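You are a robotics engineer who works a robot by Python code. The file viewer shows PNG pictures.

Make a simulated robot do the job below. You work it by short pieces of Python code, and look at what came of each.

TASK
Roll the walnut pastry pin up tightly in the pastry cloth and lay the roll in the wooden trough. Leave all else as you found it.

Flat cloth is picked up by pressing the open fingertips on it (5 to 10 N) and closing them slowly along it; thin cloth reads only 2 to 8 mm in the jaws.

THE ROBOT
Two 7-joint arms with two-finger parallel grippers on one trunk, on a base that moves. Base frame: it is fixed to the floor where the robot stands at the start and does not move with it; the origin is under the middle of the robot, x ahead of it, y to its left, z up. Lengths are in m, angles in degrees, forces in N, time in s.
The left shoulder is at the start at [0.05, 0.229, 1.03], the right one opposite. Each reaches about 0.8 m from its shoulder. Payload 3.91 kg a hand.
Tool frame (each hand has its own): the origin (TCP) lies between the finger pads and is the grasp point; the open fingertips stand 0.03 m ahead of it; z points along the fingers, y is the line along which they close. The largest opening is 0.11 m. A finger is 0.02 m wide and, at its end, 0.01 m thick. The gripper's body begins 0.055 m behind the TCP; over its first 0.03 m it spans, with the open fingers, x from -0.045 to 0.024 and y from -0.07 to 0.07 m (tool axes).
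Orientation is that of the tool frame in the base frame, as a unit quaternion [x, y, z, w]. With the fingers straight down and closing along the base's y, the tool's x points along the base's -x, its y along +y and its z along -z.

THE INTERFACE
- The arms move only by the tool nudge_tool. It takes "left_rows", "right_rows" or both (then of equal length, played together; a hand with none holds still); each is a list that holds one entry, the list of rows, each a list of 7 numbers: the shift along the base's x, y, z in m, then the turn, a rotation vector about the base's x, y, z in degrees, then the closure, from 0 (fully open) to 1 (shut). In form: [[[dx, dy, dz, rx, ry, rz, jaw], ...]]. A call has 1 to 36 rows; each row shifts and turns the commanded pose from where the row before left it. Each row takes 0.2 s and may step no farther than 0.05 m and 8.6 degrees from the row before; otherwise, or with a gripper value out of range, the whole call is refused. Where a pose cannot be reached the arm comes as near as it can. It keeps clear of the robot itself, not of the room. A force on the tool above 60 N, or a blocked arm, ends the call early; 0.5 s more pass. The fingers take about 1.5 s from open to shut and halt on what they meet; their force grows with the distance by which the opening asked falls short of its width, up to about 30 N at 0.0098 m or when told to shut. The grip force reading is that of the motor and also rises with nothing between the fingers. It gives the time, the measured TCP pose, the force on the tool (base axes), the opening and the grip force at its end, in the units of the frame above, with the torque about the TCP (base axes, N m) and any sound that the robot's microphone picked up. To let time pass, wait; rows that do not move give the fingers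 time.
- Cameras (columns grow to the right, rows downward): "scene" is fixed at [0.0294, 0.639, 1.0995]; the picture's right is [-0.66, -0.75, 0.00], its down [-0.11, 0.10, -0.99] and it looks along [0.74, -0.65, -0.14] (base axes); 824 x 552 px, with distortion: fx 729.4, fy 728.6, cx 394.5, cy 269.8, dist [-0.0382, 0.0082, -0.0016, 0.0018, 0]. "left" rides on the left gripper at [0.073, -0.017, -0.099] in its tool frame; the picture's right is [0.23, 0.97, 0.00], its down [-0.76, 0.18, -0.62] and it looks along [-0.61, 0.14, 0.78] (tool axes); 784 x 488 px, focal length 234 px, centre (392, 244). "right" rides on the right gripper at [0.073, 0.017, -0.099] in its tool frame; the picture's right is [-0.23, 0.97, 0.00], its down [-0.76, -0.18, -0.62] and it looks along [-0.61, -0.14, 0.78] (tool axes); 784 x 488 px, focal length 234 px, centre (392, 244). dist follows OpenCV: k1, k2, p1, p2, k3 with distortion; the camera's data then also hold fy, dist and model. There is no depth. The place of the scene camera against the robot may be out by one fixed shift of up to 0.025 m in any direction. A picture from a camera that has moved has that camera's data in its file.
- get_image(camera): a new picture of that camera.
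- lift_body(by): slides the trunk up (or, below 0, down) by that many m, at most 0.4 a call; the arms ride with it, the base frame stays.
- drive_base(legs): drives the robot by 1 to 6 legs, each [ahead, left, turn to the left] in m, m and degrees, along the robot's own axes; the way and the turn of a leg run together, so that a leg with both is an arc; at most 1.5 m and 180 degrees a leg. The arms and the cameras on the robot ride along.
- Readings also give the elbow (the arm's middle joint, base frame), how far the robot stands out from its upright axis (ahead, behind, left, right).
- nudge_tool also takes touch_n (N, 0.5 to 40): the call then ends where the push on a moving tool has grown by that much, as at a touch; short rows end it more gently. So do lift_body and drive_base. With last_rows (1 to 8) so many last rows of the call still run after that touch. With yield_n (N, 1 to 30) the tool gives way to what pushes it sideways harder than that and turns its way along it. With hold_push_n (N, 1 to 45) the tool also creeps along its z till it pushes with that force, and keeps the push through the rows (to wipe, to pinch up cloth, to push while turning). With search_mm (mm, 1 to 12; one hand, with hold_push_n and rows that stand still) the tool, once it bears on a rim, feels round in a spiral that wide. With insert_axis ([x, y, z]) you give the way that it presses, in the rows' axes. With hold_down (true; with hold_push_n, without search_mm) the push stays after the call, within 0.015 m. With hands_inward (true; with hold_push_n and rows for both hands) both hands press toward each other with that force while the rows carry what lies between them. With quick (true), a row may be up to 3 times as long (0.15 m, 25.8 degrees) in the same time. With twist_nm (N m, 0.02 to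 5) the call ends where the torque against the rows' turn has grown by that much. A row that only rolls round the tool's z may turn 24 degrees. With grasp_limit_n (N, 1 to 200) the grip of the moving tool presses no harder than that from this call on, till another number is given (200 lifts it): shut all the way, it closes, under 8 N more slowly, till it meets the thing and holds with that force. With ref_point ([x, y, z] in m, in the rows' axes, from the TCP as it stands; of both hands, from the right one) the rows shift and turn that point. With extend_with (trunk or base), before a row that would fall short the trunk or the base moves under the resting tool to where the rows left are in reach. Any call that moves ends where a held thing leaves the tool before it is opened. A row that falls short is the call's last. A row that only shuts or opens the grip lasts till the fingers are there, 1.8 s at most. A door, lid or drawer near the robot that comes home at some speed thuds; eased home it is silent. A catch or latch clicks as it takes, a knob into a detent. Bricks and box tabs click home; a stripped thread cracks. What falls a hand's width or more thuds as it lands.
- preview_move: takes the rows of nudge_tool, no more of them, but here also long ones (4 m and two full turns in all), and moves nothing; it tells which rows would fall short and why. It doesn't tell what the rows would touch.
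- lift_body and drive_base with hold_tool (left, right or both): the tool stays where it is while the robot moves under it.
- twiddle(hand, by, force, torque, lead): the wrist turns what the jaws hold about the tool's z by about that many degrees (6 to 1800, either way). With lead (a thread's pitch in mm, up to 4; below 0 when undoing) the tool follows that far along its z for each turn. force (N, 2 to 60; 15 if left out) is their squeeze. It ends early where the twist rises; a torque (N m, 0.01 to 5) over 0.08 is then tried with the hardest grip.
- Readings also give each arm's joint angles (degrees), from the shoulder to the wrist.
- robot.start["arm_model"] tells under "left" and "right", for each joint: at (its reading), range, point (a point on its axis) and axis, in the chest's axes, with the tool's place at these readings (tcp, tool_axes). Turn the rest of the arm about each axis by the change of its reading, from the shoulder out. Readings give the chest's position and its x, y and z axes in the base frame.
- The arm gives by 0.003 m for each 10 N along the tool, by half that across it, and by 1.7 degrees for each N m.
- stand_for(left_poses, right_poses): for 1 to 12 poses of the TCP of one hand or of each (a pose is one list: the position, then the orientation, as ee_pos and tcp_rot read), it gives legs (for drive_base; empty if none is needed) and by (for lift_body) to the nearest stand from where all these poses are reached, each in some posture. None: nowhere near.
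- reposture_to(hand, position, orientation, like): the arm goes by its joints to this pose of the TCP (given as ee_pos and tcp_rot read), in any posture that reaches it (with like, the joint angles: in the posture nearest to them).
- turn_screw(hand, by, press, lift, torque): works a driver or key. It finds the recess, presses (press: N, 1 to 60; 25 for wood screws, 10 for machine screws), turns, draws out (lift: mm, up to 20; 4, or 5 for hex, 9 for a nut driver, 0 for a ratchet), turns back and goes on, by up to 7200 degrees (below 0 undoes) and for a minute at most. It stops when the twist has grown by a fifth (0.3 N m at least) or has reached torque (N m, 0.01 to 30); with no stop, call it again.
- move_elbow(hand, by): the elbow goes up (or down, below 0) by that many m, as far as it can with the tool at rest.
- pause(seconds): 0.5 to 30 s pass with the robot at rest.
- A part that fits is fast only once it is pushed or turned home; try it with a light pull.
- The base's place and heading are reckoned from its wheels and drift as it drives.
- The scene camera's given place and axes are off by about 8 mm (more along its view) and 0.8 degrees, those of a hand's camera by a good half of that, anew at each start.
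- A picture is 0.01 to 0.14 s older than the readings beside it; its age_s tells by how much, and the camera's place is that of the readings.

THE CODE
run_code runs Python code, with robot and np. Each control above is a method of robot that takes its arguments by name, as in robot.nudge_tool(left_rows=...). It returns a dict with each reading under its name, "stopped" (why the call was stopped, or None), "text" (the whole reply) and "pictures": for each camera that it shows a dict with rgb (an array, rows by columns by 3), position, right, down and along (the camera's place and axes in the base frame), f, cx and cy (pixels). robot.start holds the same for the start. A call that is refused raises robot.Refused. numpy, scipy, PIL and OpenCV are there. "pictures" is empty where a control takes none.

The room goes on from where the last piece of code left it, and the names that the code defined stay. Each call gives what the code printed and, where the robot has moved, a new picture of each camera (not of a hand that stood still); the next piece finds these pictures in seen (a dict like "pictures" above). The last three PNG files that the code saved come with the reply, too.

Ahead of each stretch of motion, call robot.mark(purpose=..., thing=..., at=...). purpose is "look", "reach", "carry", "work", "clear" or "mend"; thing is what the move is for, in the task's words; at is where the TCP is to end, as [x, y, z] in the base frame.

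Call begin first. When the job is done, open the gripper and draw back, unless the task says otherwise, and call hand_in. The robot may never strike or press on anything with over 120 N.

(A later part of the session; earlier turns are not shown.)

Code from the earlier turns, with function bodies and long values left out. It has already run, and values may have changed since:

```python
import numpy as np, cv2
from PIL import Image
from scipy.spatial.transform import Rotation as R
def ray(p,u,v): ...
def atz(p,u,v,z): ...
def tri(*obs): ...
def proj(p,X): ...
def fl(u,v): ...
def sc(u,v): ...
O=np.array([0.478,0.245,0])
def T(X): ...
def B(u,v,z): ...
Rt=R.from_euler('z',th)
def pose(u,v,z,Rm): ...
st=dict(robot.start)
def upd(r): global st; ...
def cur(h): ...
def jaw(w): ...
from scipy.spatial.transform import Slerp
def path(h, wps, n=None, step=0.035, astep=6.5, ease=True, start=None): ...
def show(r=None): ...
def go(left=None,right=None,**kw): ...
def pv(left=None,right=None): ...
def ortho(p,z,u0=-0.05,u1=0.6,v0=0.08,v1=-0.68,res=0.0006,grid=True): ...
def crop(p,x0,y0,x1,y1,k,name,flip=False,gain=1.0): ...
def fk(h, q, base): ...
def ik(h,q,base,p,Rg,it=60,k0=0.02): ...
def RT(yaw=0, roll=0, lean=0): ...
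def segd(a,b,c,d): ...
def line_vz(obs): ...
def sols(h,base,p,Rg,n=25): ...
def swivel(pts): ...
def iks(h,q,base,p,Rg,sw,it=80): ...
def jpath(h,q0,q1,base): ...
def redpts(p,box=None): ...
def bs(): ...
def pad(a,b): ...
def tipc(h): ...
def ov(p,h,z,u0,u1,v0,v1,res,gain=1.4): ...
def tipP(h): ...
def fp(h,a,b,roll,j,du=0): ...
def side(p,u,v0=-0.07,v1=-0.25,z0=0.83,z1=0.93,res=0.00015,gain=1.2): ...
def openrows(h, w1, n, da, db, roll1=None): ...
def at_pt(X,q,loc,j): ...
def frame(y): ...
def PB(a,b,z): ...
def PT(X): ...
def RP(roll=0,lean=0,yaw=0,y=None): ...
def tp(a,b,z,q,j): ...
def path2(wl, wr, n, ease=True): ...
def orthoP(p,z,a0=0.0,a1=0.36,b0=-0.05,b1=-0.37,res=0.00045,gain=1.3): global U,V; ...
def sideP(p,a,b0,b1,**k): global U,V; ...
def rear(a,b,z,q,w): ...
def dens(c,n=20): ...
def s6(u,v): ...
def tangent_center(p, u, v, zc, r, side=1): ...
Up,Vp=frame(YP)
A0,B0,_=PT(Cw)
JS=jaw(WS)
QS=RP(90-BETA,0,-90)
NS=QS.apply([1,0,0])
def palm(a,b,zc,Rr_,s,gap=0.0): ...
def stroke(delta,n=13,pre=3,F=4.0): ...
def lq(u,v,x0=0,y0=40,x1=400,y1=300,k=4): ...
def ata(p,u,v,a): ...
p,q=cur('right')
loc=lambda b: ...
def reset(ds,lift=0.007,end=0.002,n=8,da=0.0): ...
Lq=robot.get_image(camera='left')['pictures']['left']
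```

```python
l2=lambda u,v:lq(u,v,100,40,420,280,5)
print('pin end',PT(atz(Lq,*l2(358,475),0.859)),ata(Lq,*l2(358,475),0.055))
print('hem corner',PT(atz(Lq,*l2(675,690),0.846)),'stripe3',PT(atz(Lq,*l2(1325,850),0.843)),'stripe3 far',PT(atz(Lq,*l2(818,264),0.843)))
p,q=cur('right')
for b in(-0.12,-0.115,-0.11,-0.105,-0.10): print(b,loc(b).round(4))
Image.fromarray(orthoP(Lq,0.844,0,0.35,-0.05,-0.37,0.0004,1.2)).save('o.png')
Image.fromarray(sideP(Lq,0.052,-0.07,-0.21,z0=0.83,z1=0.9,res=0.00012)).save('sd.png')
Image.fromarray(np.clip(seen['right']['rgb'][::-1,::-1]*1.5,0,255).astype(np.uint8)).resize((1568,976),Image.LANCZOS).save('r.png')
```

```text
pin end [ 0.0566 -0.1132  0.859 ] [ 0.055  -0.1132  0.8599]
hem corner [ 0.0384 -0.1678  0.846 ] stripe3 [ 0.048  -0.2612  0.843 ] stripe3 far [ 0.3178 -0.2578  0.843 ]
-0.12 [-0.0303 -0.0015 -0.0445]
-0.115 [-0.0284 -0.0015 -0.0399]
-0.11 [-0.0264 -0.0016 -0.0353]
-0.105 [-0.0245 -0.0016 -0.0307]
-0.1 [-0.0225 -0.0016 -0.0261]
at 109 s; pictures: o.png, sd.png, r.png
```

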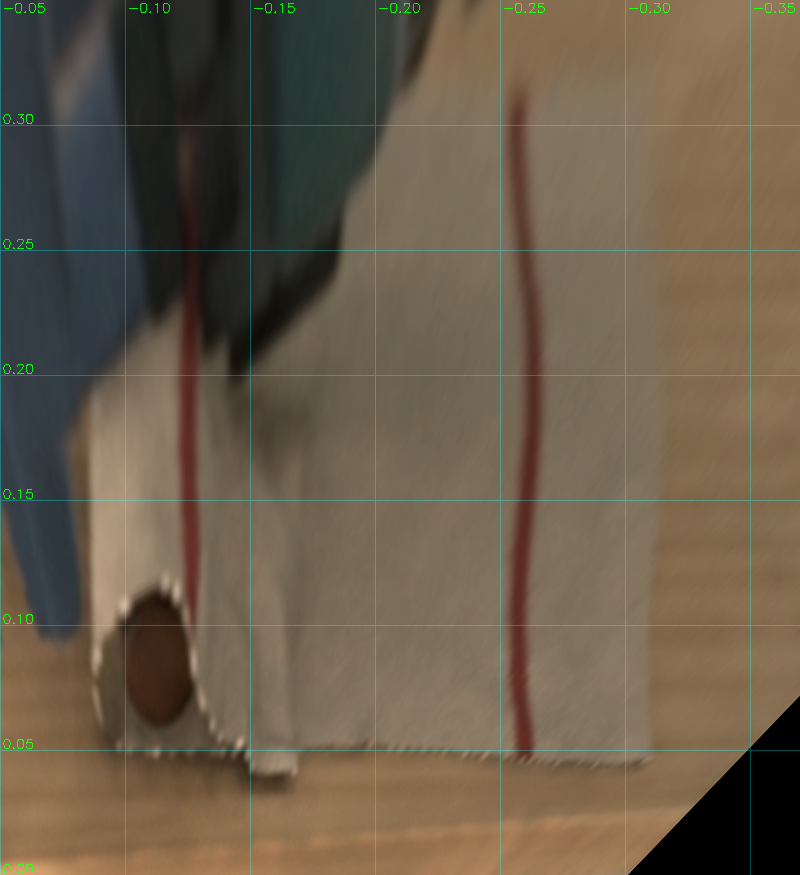

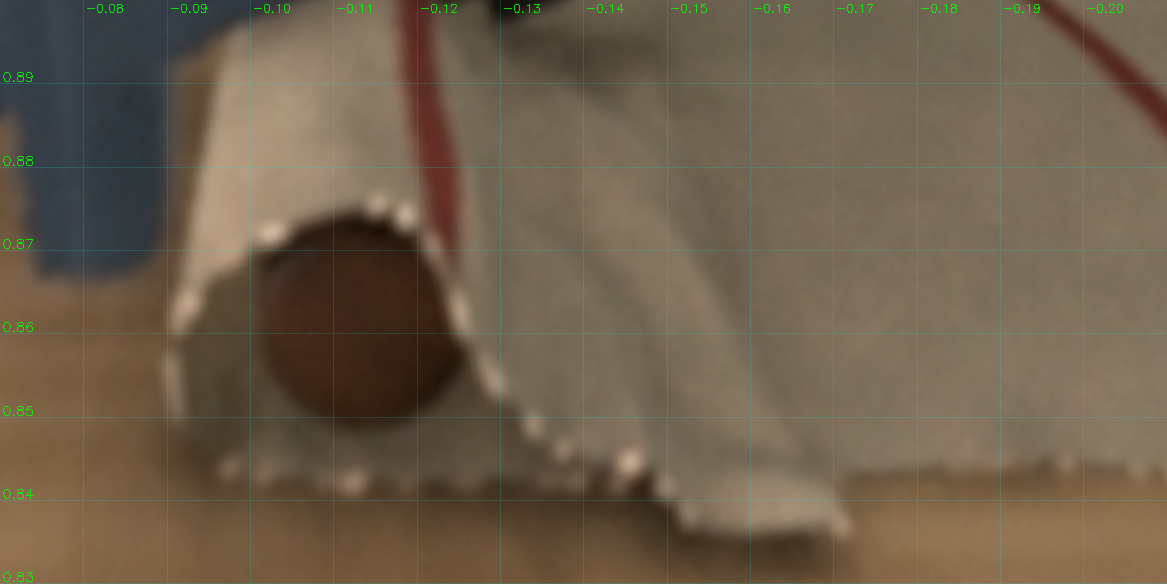

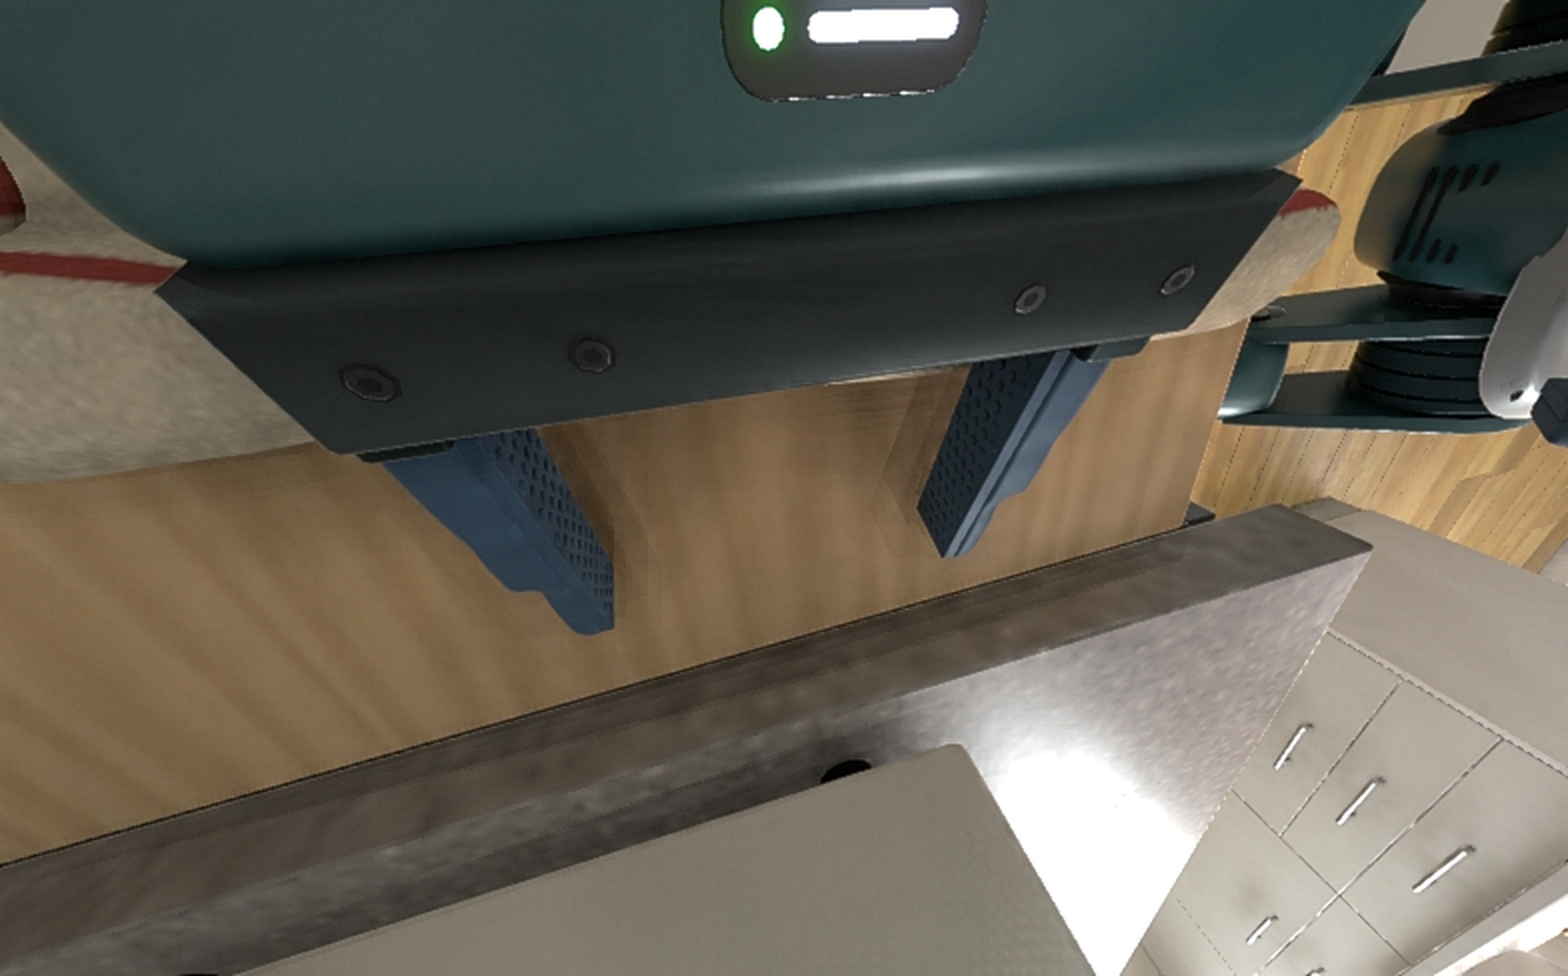

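```python
BETA=15.;QS=RP(90-BETA,0,-90);NS=QS.apply([1,0,0]);A0=0.178
def reset_to(b,Rr_,s,gap=0.002,n=9,lift=0.008):
    p,q=cur('right');zc=0.841+Rr_;pe=palm(A0,b,zc,Rr_,s,gap);n0=q.apply([1,0,0])
    p1=p+n0*0.004
    wp=[(p1+0.08*(pe-p1)+NS*(lift-0.004),Slerp([0,1],R.concatenate([q,QS]))(0.1),JS),(pe+0.08*(p1-pe)+NS*(lift-gap),QS,JS),(pe,QS,JS)]
    return go(right=[[*map(float,n0*0.004),0,0,0,JS]]+path('right',wp,n=n-1,step=0.01,start=(p1,q)))
def look(name='sd.png',b0=-0.05,b1=-0.21,a=0.052):
    global Lq
    Lq=robot.get_image(camera='left')['pictures']['left']
    Image.fromarray(sideP(Lq,a,b0,b1,z0=0.83,z1=0.92,res=0.00012)).save(name)
r=reset_to(-0.114,0.018,0.010)
r=stroke(0.034,n=10,F=3.0)
look();crop(Lq,100,40,420,280,5,'l.png',flip=True,gain=1.2)
```

```text
stopped: None
left T [-0.029 -0.08   0.926] z-axis [ 0.57  0.   -0.82] F [-0.1 -0.   0.5] w 0.0066 g 0.1 elb [-0.006  0.186  1.135] [109.7, 4.7, -90.3, 127.6, 76.9, -97.7, 121.1]
right T [ 0.164 -0.142  0.888] z-axis [ 0.09  0.97 -0.23] F [-0.2 -0.3  2.8] w 0.0946 g 0.0 elb [-0.089 -0.512  0.958] [69.7, 50.6, -78.6, 92.4, -28.6, 43.7, -81.3]
stopped: None
left T [-0.029 -0.08   0.926] z-axis [ 0.57  0.   -0.82] F [ 0.2 -0.3  0. ] w 0.0066 g 0.0 elb [-0.006  0.184  1.132] [109.7, 4.7, -90.3, 127.6, 76.9, -97.7, 121.1]
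right T [ 0.171 -0.073  0.88 ] z-axis [ 0.09  0.97 -0.24] F [-0.   0.7  4.5] w 0.0947 g 0.0 elb [-0.056 -0.472  0.948] [70.9, 41.3, -81.0, 90.5, -32.6, 36.8, -77.4]
creep [0.0012 0.0002 0.0019] torque [-0.07  0.13 -0.02]
at 116 s; pictures: scene, right, sd.png, l.png
```

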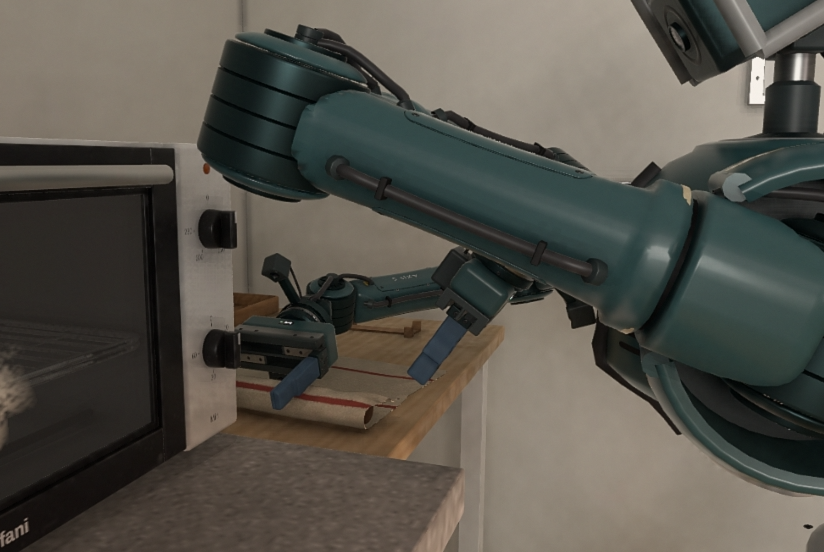

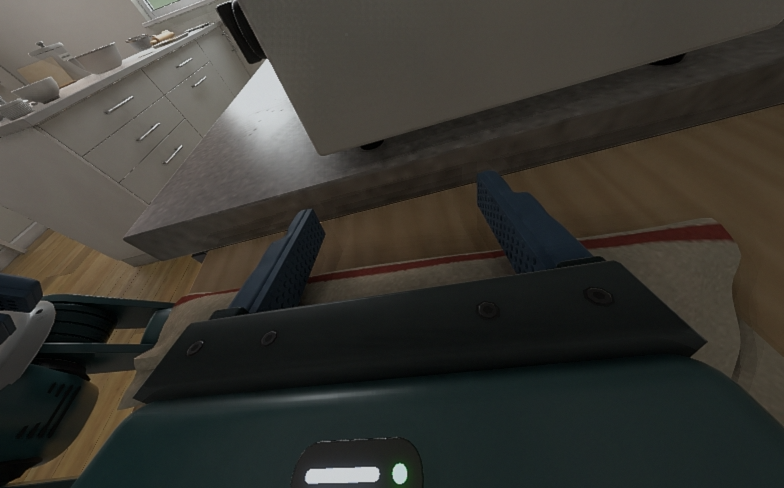

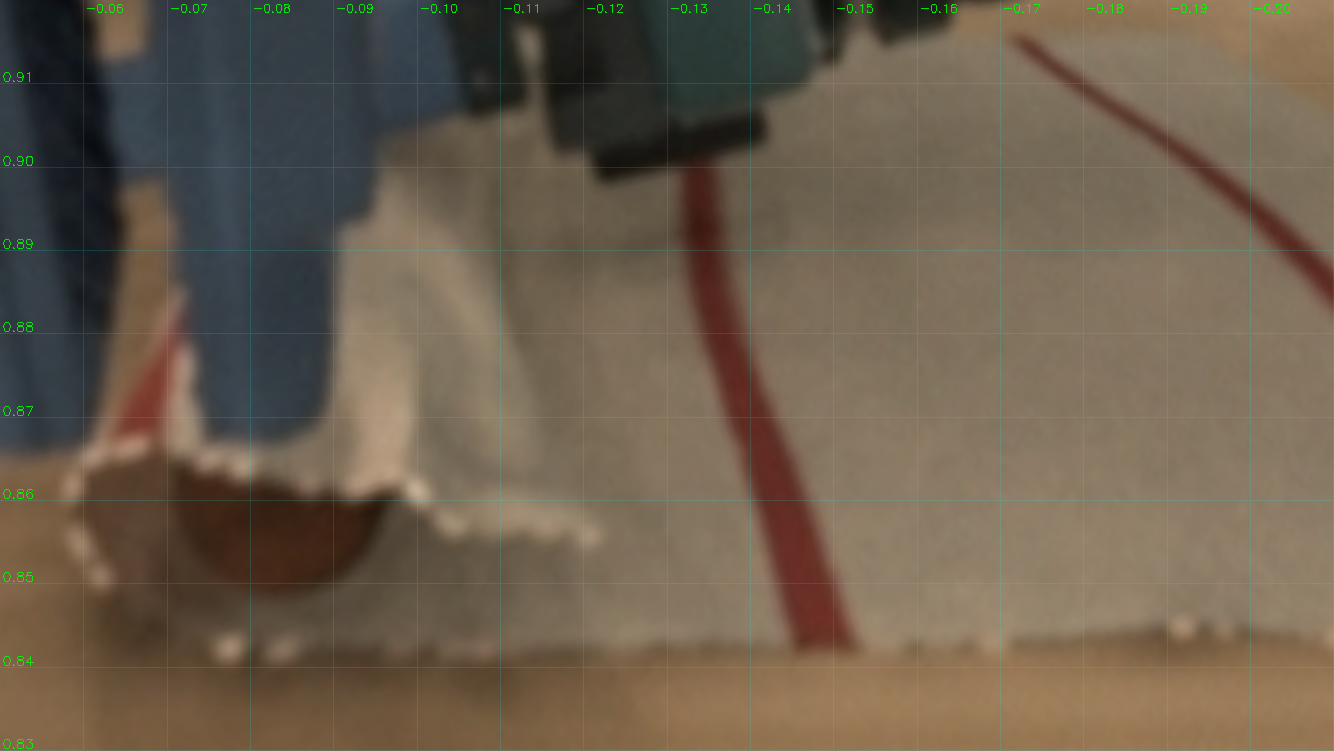

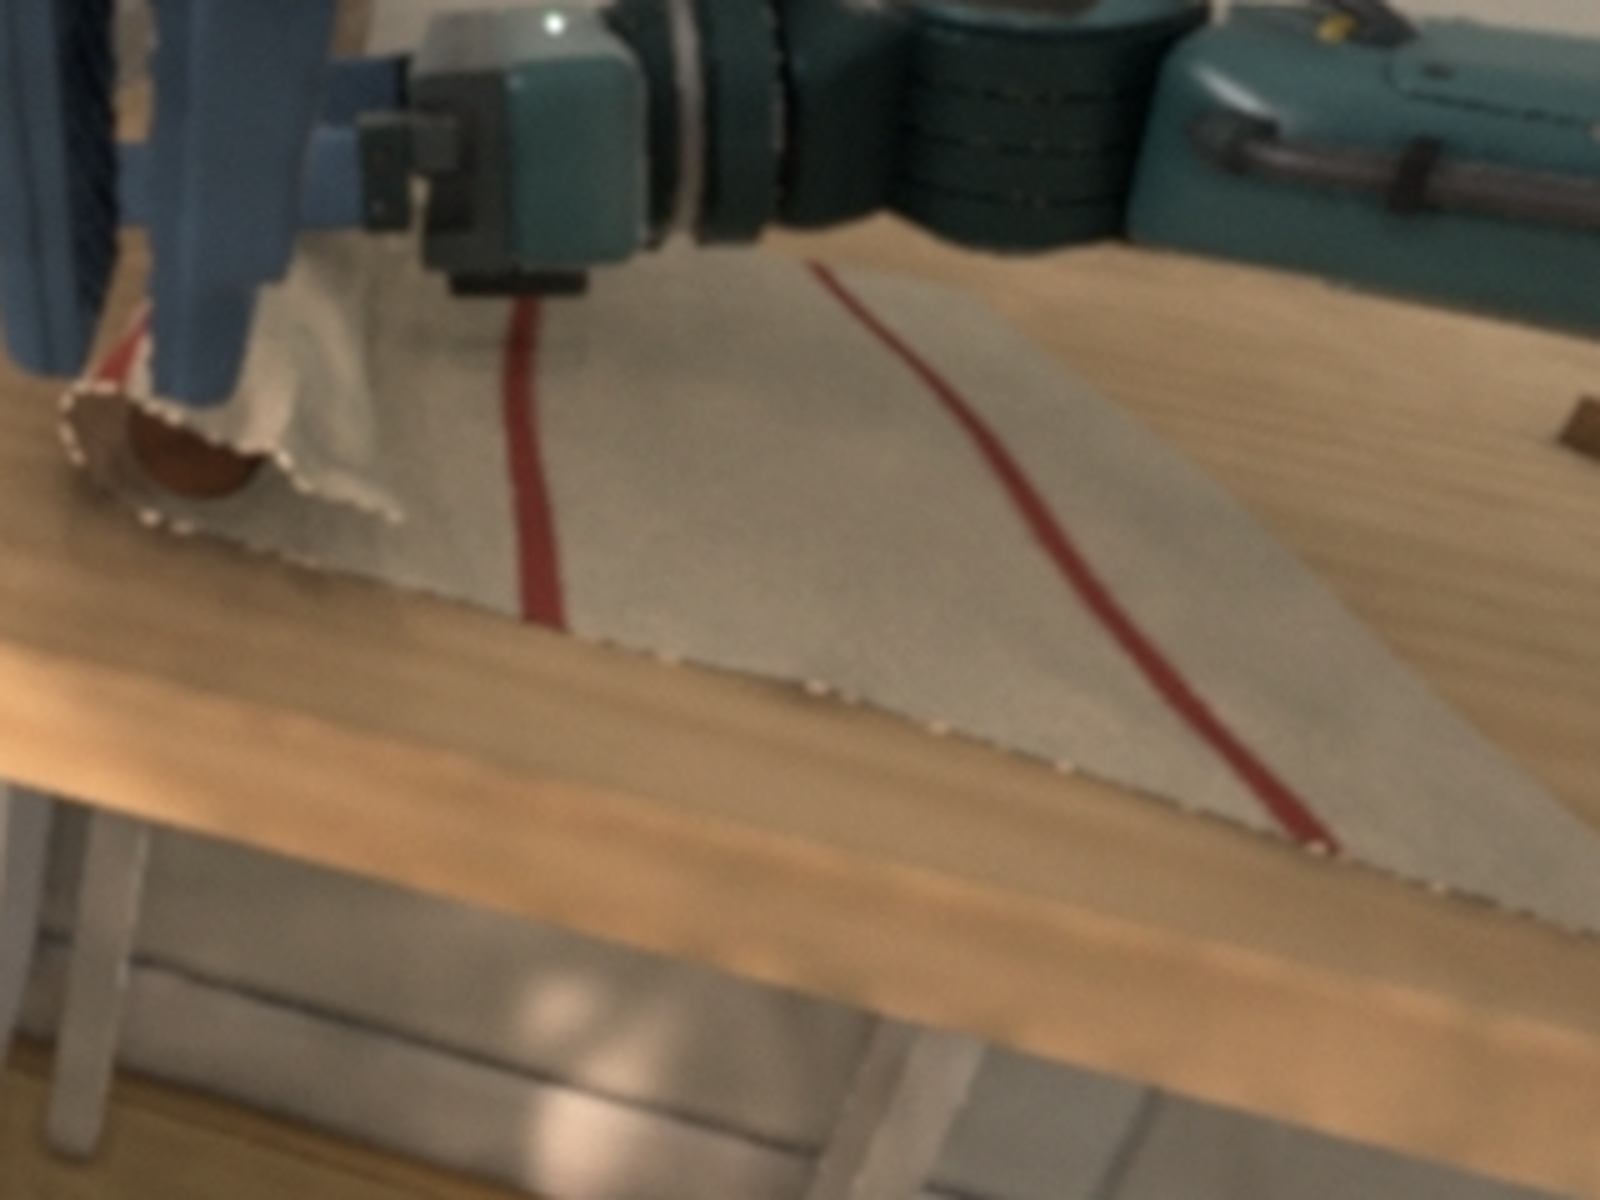

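```python
p,q=cur('right');print(loc(-0.083).round(4))
robot.mark(purpose='work',thing='pastry cloth',at=list(p-0.04*(Vp+QS.apply([0,0,1]))))
r=stroke(-0.04,n=12,pre=0,F=3.0)
look();crop(Lq,100,40,420,280,5,'l.png',flip=True,gain=1.2)
```

```text
[-0.0276  0.0009 -0.0204]
stopped: None
left T [-0.029 -0.081  0.926] z-axis [ 0.57  0.   -0.82] F [-0.2  0.3  0.1] w 0.0066 g 0.2 elb [-0.006  0.184  1.132] [109.7, 4.7, -90.3, 127.6, 76.9, -97.7, 121.1]
right T [ 0.163 -0.152  0.89 ] z-axis [ 0.09  0.97 -0.23] F [0.9 0.6 1.1] w 0.0947 g 0.1 elb [-0.093 -0.515  0.954] [68.4, 51.8, -76.4, 92.6, -29.8, 45.3, -80.5]
creep [-0.001  -0.0004 -0.0001] torque [ 0.02 -0.05 -0.02]
at 119 s; pictures: scene, right, sd.png, l.png
```

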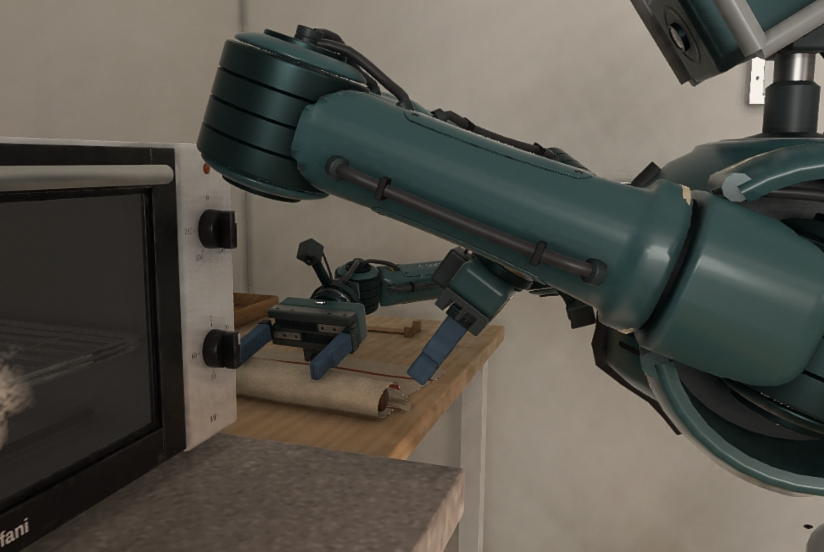

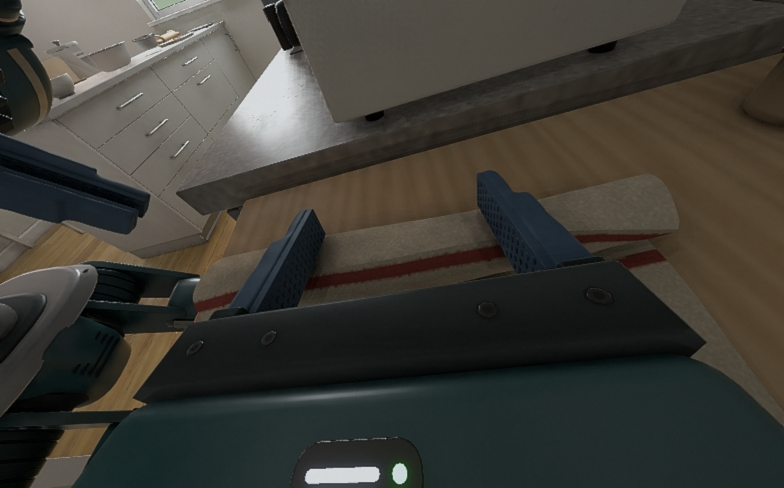

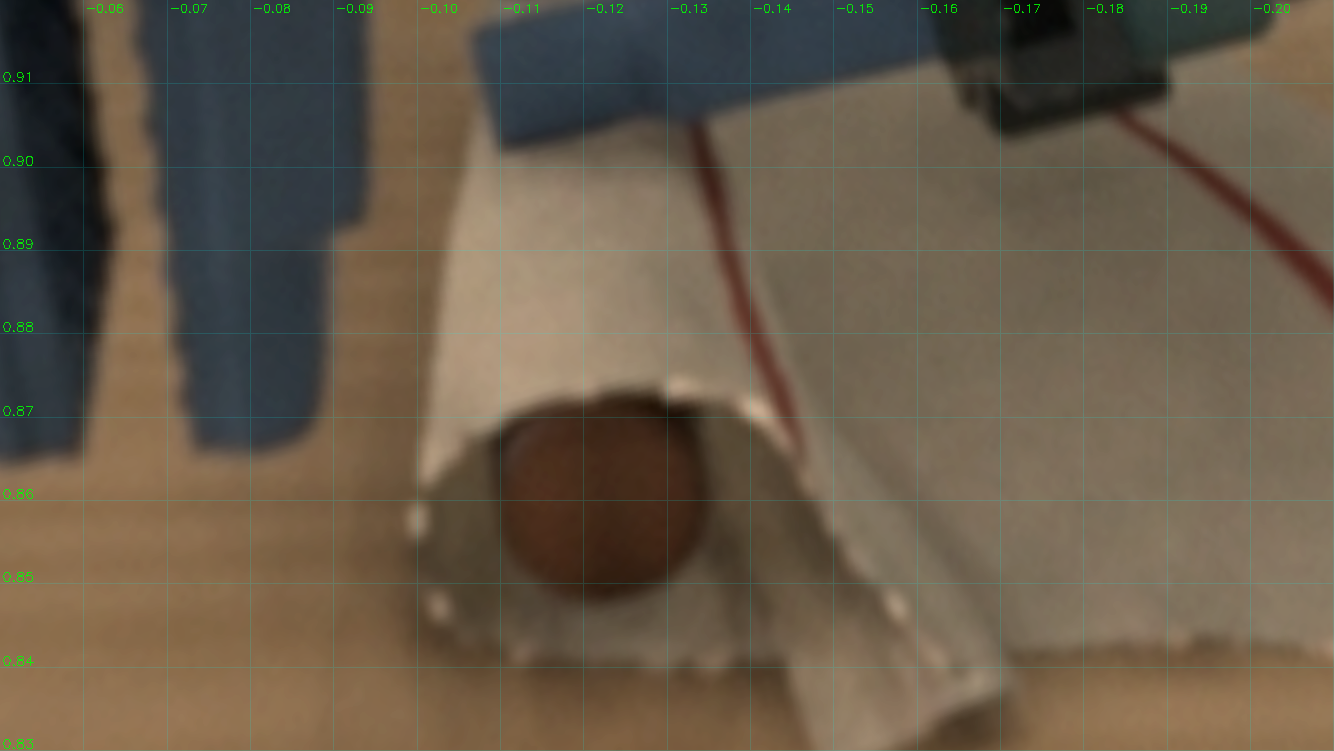

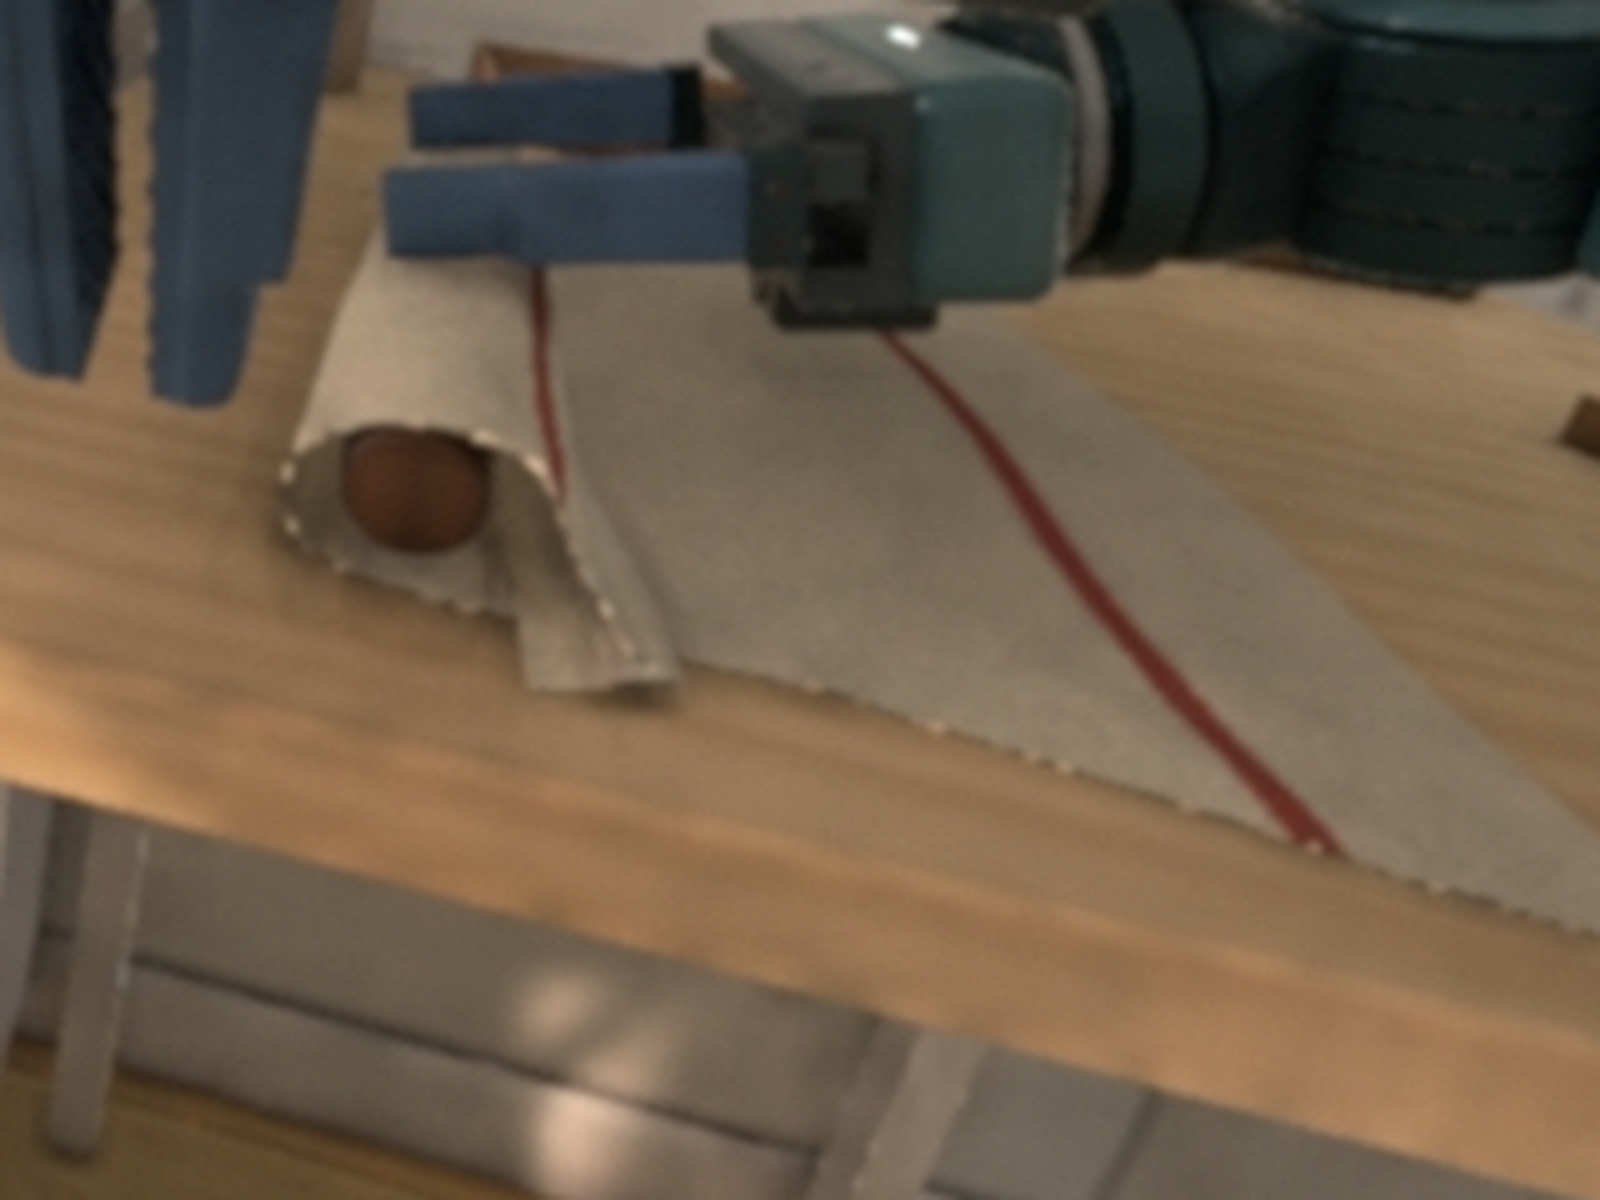

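```python
R24=seen['right'];L24=Lq
sl=dens([l2(560,500),l2(548,430),l2(543,350),l2(537,270)],10)
sr=dens([(197,306),(230,299),(310,284),(400,270),(495,253),(585,238),(660,235)],20)
for p_ in sl[::5]:
    best=min(((sum(tri((L24,*p_),(R24,*q_))[1]),tuple(q_)) for q_ in sr))
    print('stripe',np.round(best[1]),round(best[0],4),PT(tri((L24,*p_),(R24,*best[1]))[0]))
crop(R24,150,150,720,360,3,'r.png',flip=True,gain=1.7)
crop(seen['scene'],230,330,440,440,7,'s.png',gain=1.5)
```

```text
stripe [206. 304.] 0.0 [ 0.0457 -0.1446  0.8689]
stripe [221. 301.] 0.0002 [ 0.0579 -0.1442  0.8694]
stripe [238. 297.] 0.0002 [ 0.0701 -0.1438  0.8692]
stripe [259. 293.] 0.0002 [ 0.0865 -0.144   0.8706]
stripe [281. 290.] 0.0004 [ 0.1018 -0.1441  0.8717]
stripe [319. 283.] 0.0002 [ 0.1277 -0.1441  0.872 ]
at 119 s; pictures: r.png, s.png
```

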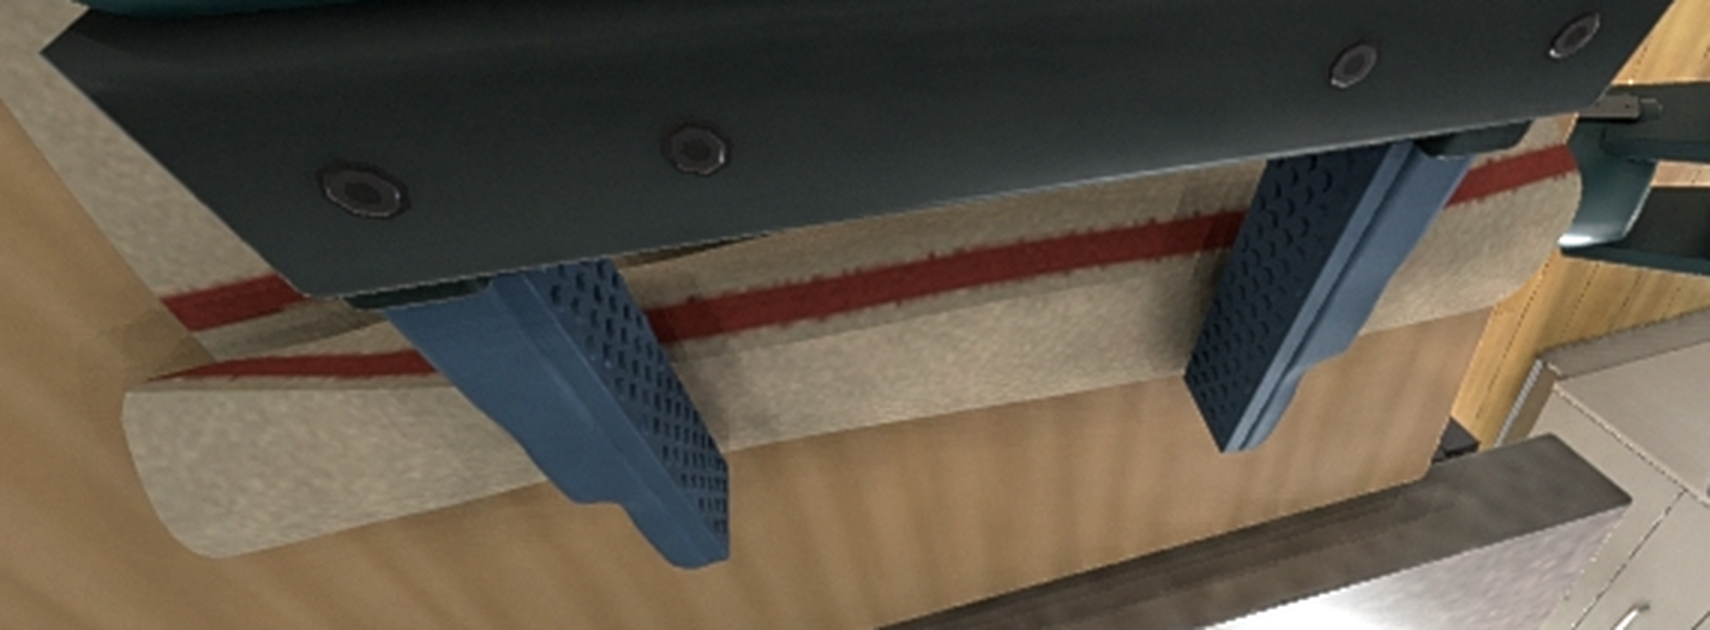

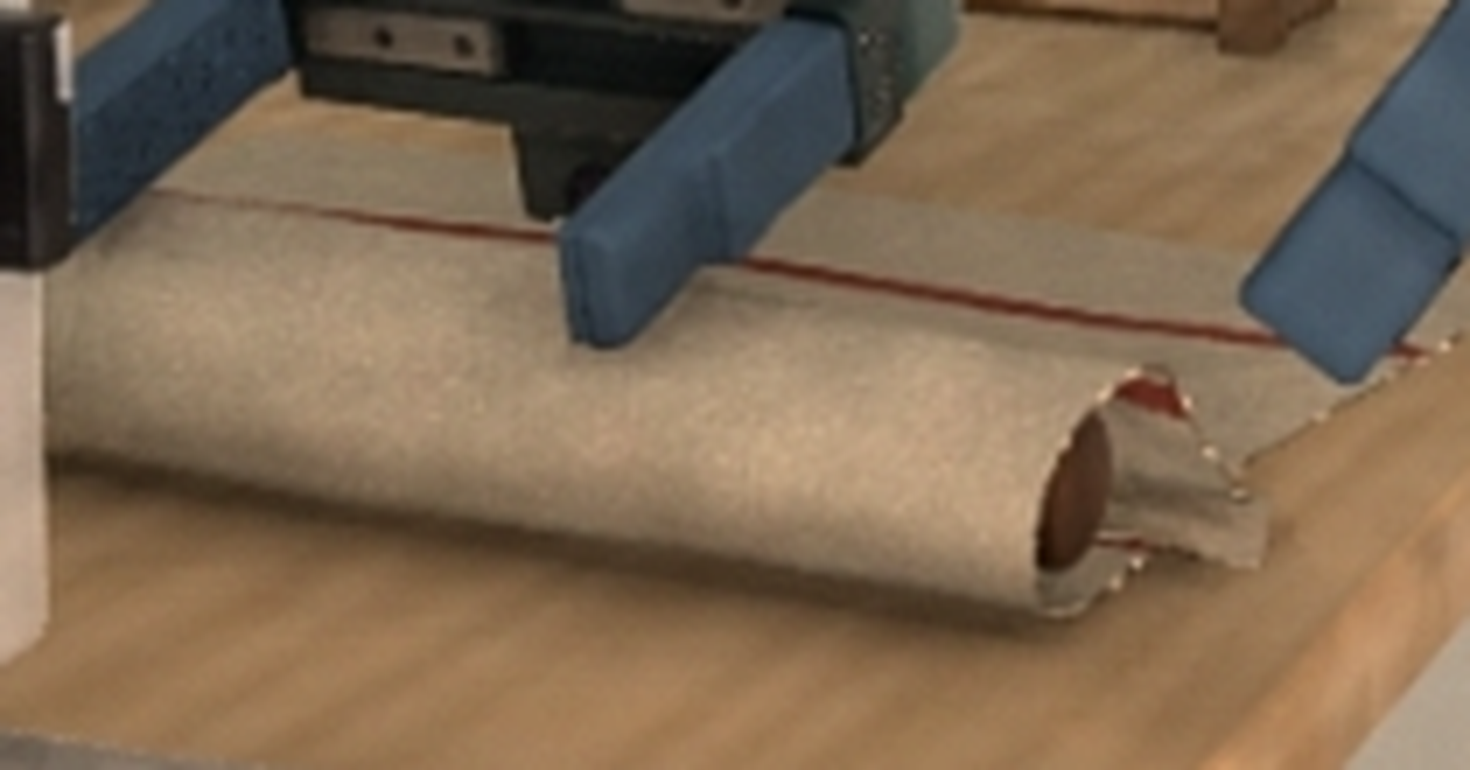

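```python
jl=jaw(0.005)
robot.mark(purpose='work',thing='pastry cloth',at=list(tp(0.085,-0.13,0.851,RP(12,40),jl)[0]))
rl=path('left',[tp(0.02,-0.16,0.90,RP(0,38),jl),tp(0.06,-0.197,0.885,RP(0,40),jl),tp(0.083,-0.197,0.852,RP(0,40),jl)],step=0.016)
pv(left=rl)
r=go(left=rl)
```

```text
every row is in reach
stopped: None
left T [ 0.045 -0.201  0.873] z-axis [ 0.64 -0.07 -0.77] F [-0.5 -0.3  0.2] w 0.0066 g 0.0 elb [-0.005  0.092  1.096] [103.9, -12.2, -100.7, 99.3, 62.8, -85.8, 109.7]
right T [ 0.163 -0.152  0.89 ] z-axis [ 0.09  0.97 -0.24] F [0.2 0.3 0.5] w 0.0947 g 0.1 elb [-0.093 -0.514  0.958] [68.4, 51.8, -76.4, 92.5, -29.8, 45.4, -80.6]
at 122 s; pictures: scene, left
```

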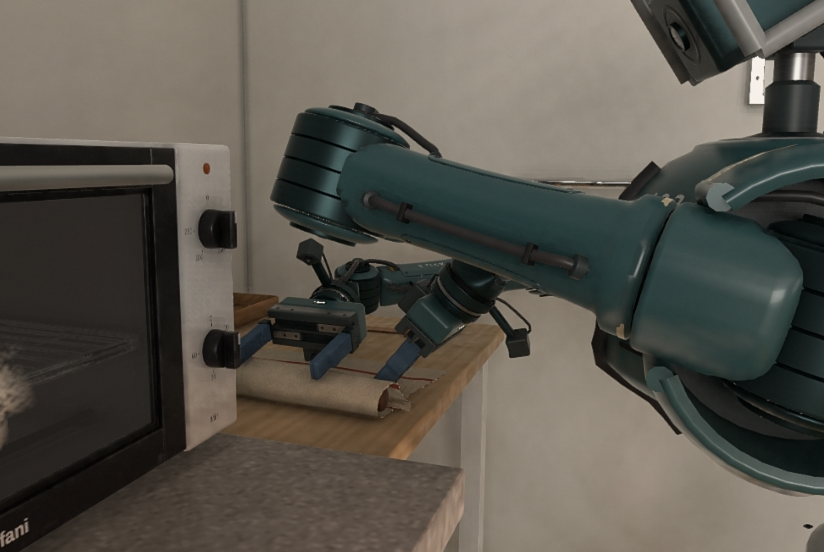

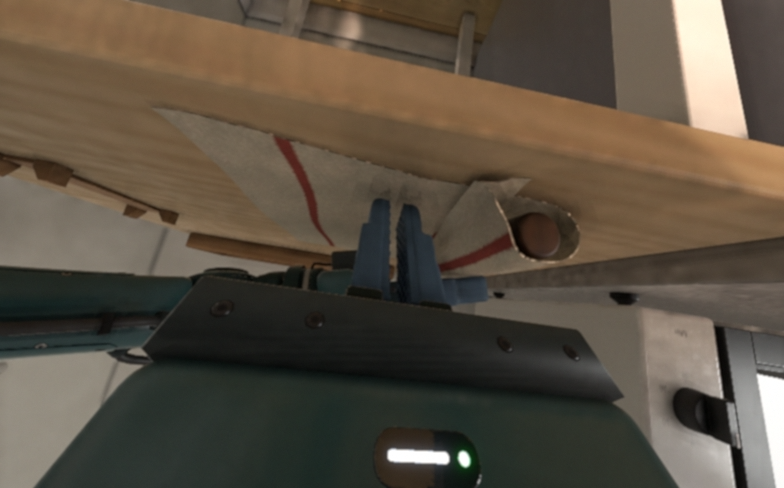

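```python
L25=seen['left']
crop(L25,370,150,600,300,6,'l.png',flip=True,gain=1.3)
Image.fromarray(orthoP(L25,0.843,0,0.2,-0.08,-0.25,0.0002,1.3)).save('o.png')
```

```text
at 122 s; pictures: l.png, o.png
```

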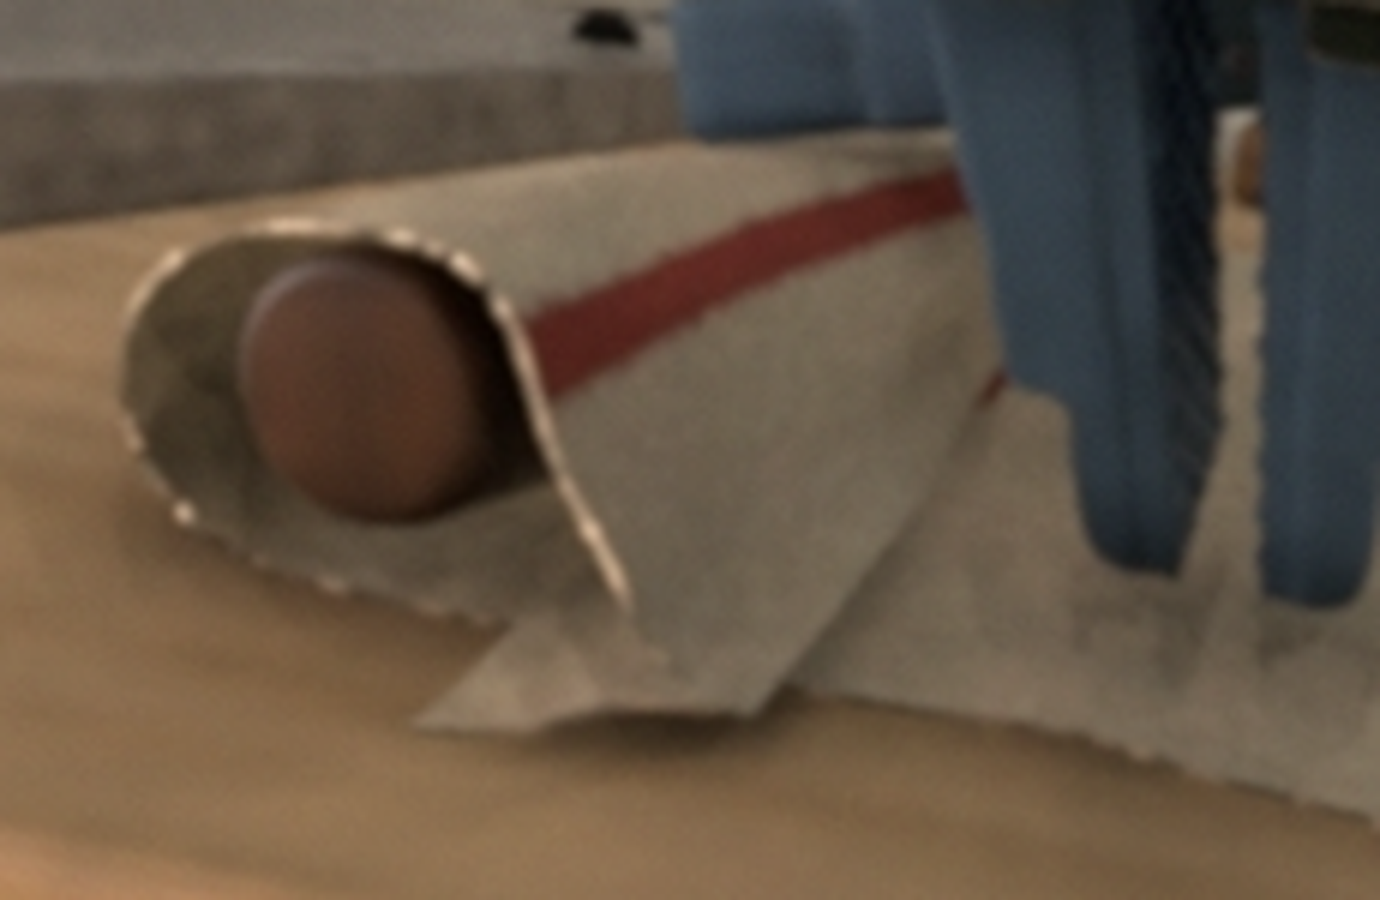

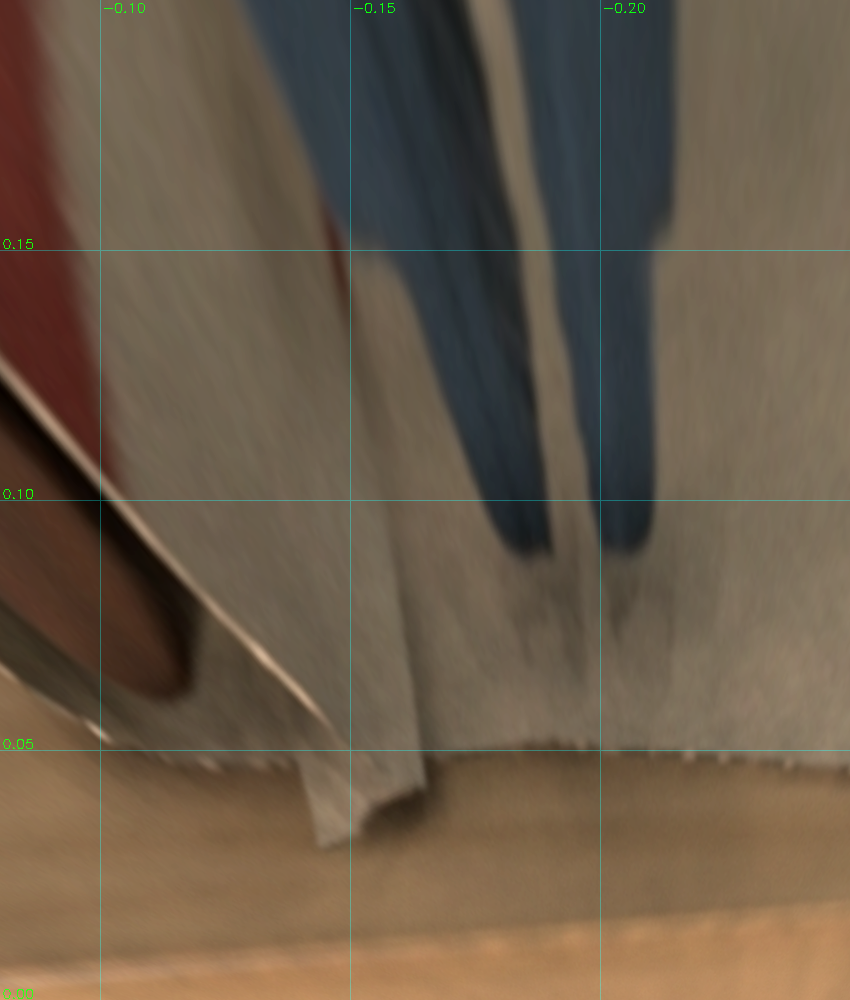

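```python
pR=cur('right')[0];Dv=Vp+QS.apply([0,0,1])
wl=[tp(0.084,-0.166,0.852,RP(2,40),jl),tp(0.084,-0.130,0.853,RP(6,40),jl)]
wr=[(pR-0.0008*NS+0.001*Dv,QS,JS),(pR-0.0008*NS+0.024*Dv,QS,JS)]
rl,rr=path2(wl,wr,16);pv(left=rl,right=rr)
r=go(left=rl,right=rr)
L26=r['pictures'].get('left') or robot.get_image(camera='left')['pictures']['left']
crop(L26,330,140,560,300,6,'l.png',flip=True,gain=1.3)
```

```text
every row is in reach
stopped: None
left T [ 0.051 -0.138  0.877] z-axis [ 0.65  0.01 -0.76] F [-0.7  0.3  0.5] w 0.0066 g 0.1 elb [-0.     0.137  1.11 ] [106.3, -3.9, -103.0, 109.1, 63.9, -88.4, 107.6]
right T [ 0.167 -0.105  0.884] z-axis [ 0.09  0.96 -0.26] F [0.7 0.2 3.6] w 0.0946 g 0.0 elb [-0.071 -0.488  0.95 ] [70.2, 45.4, -79.2, 91.7, -34.1, 40.0, -75.8]
at 125 s; pictures: scene, right, left, l.png
```

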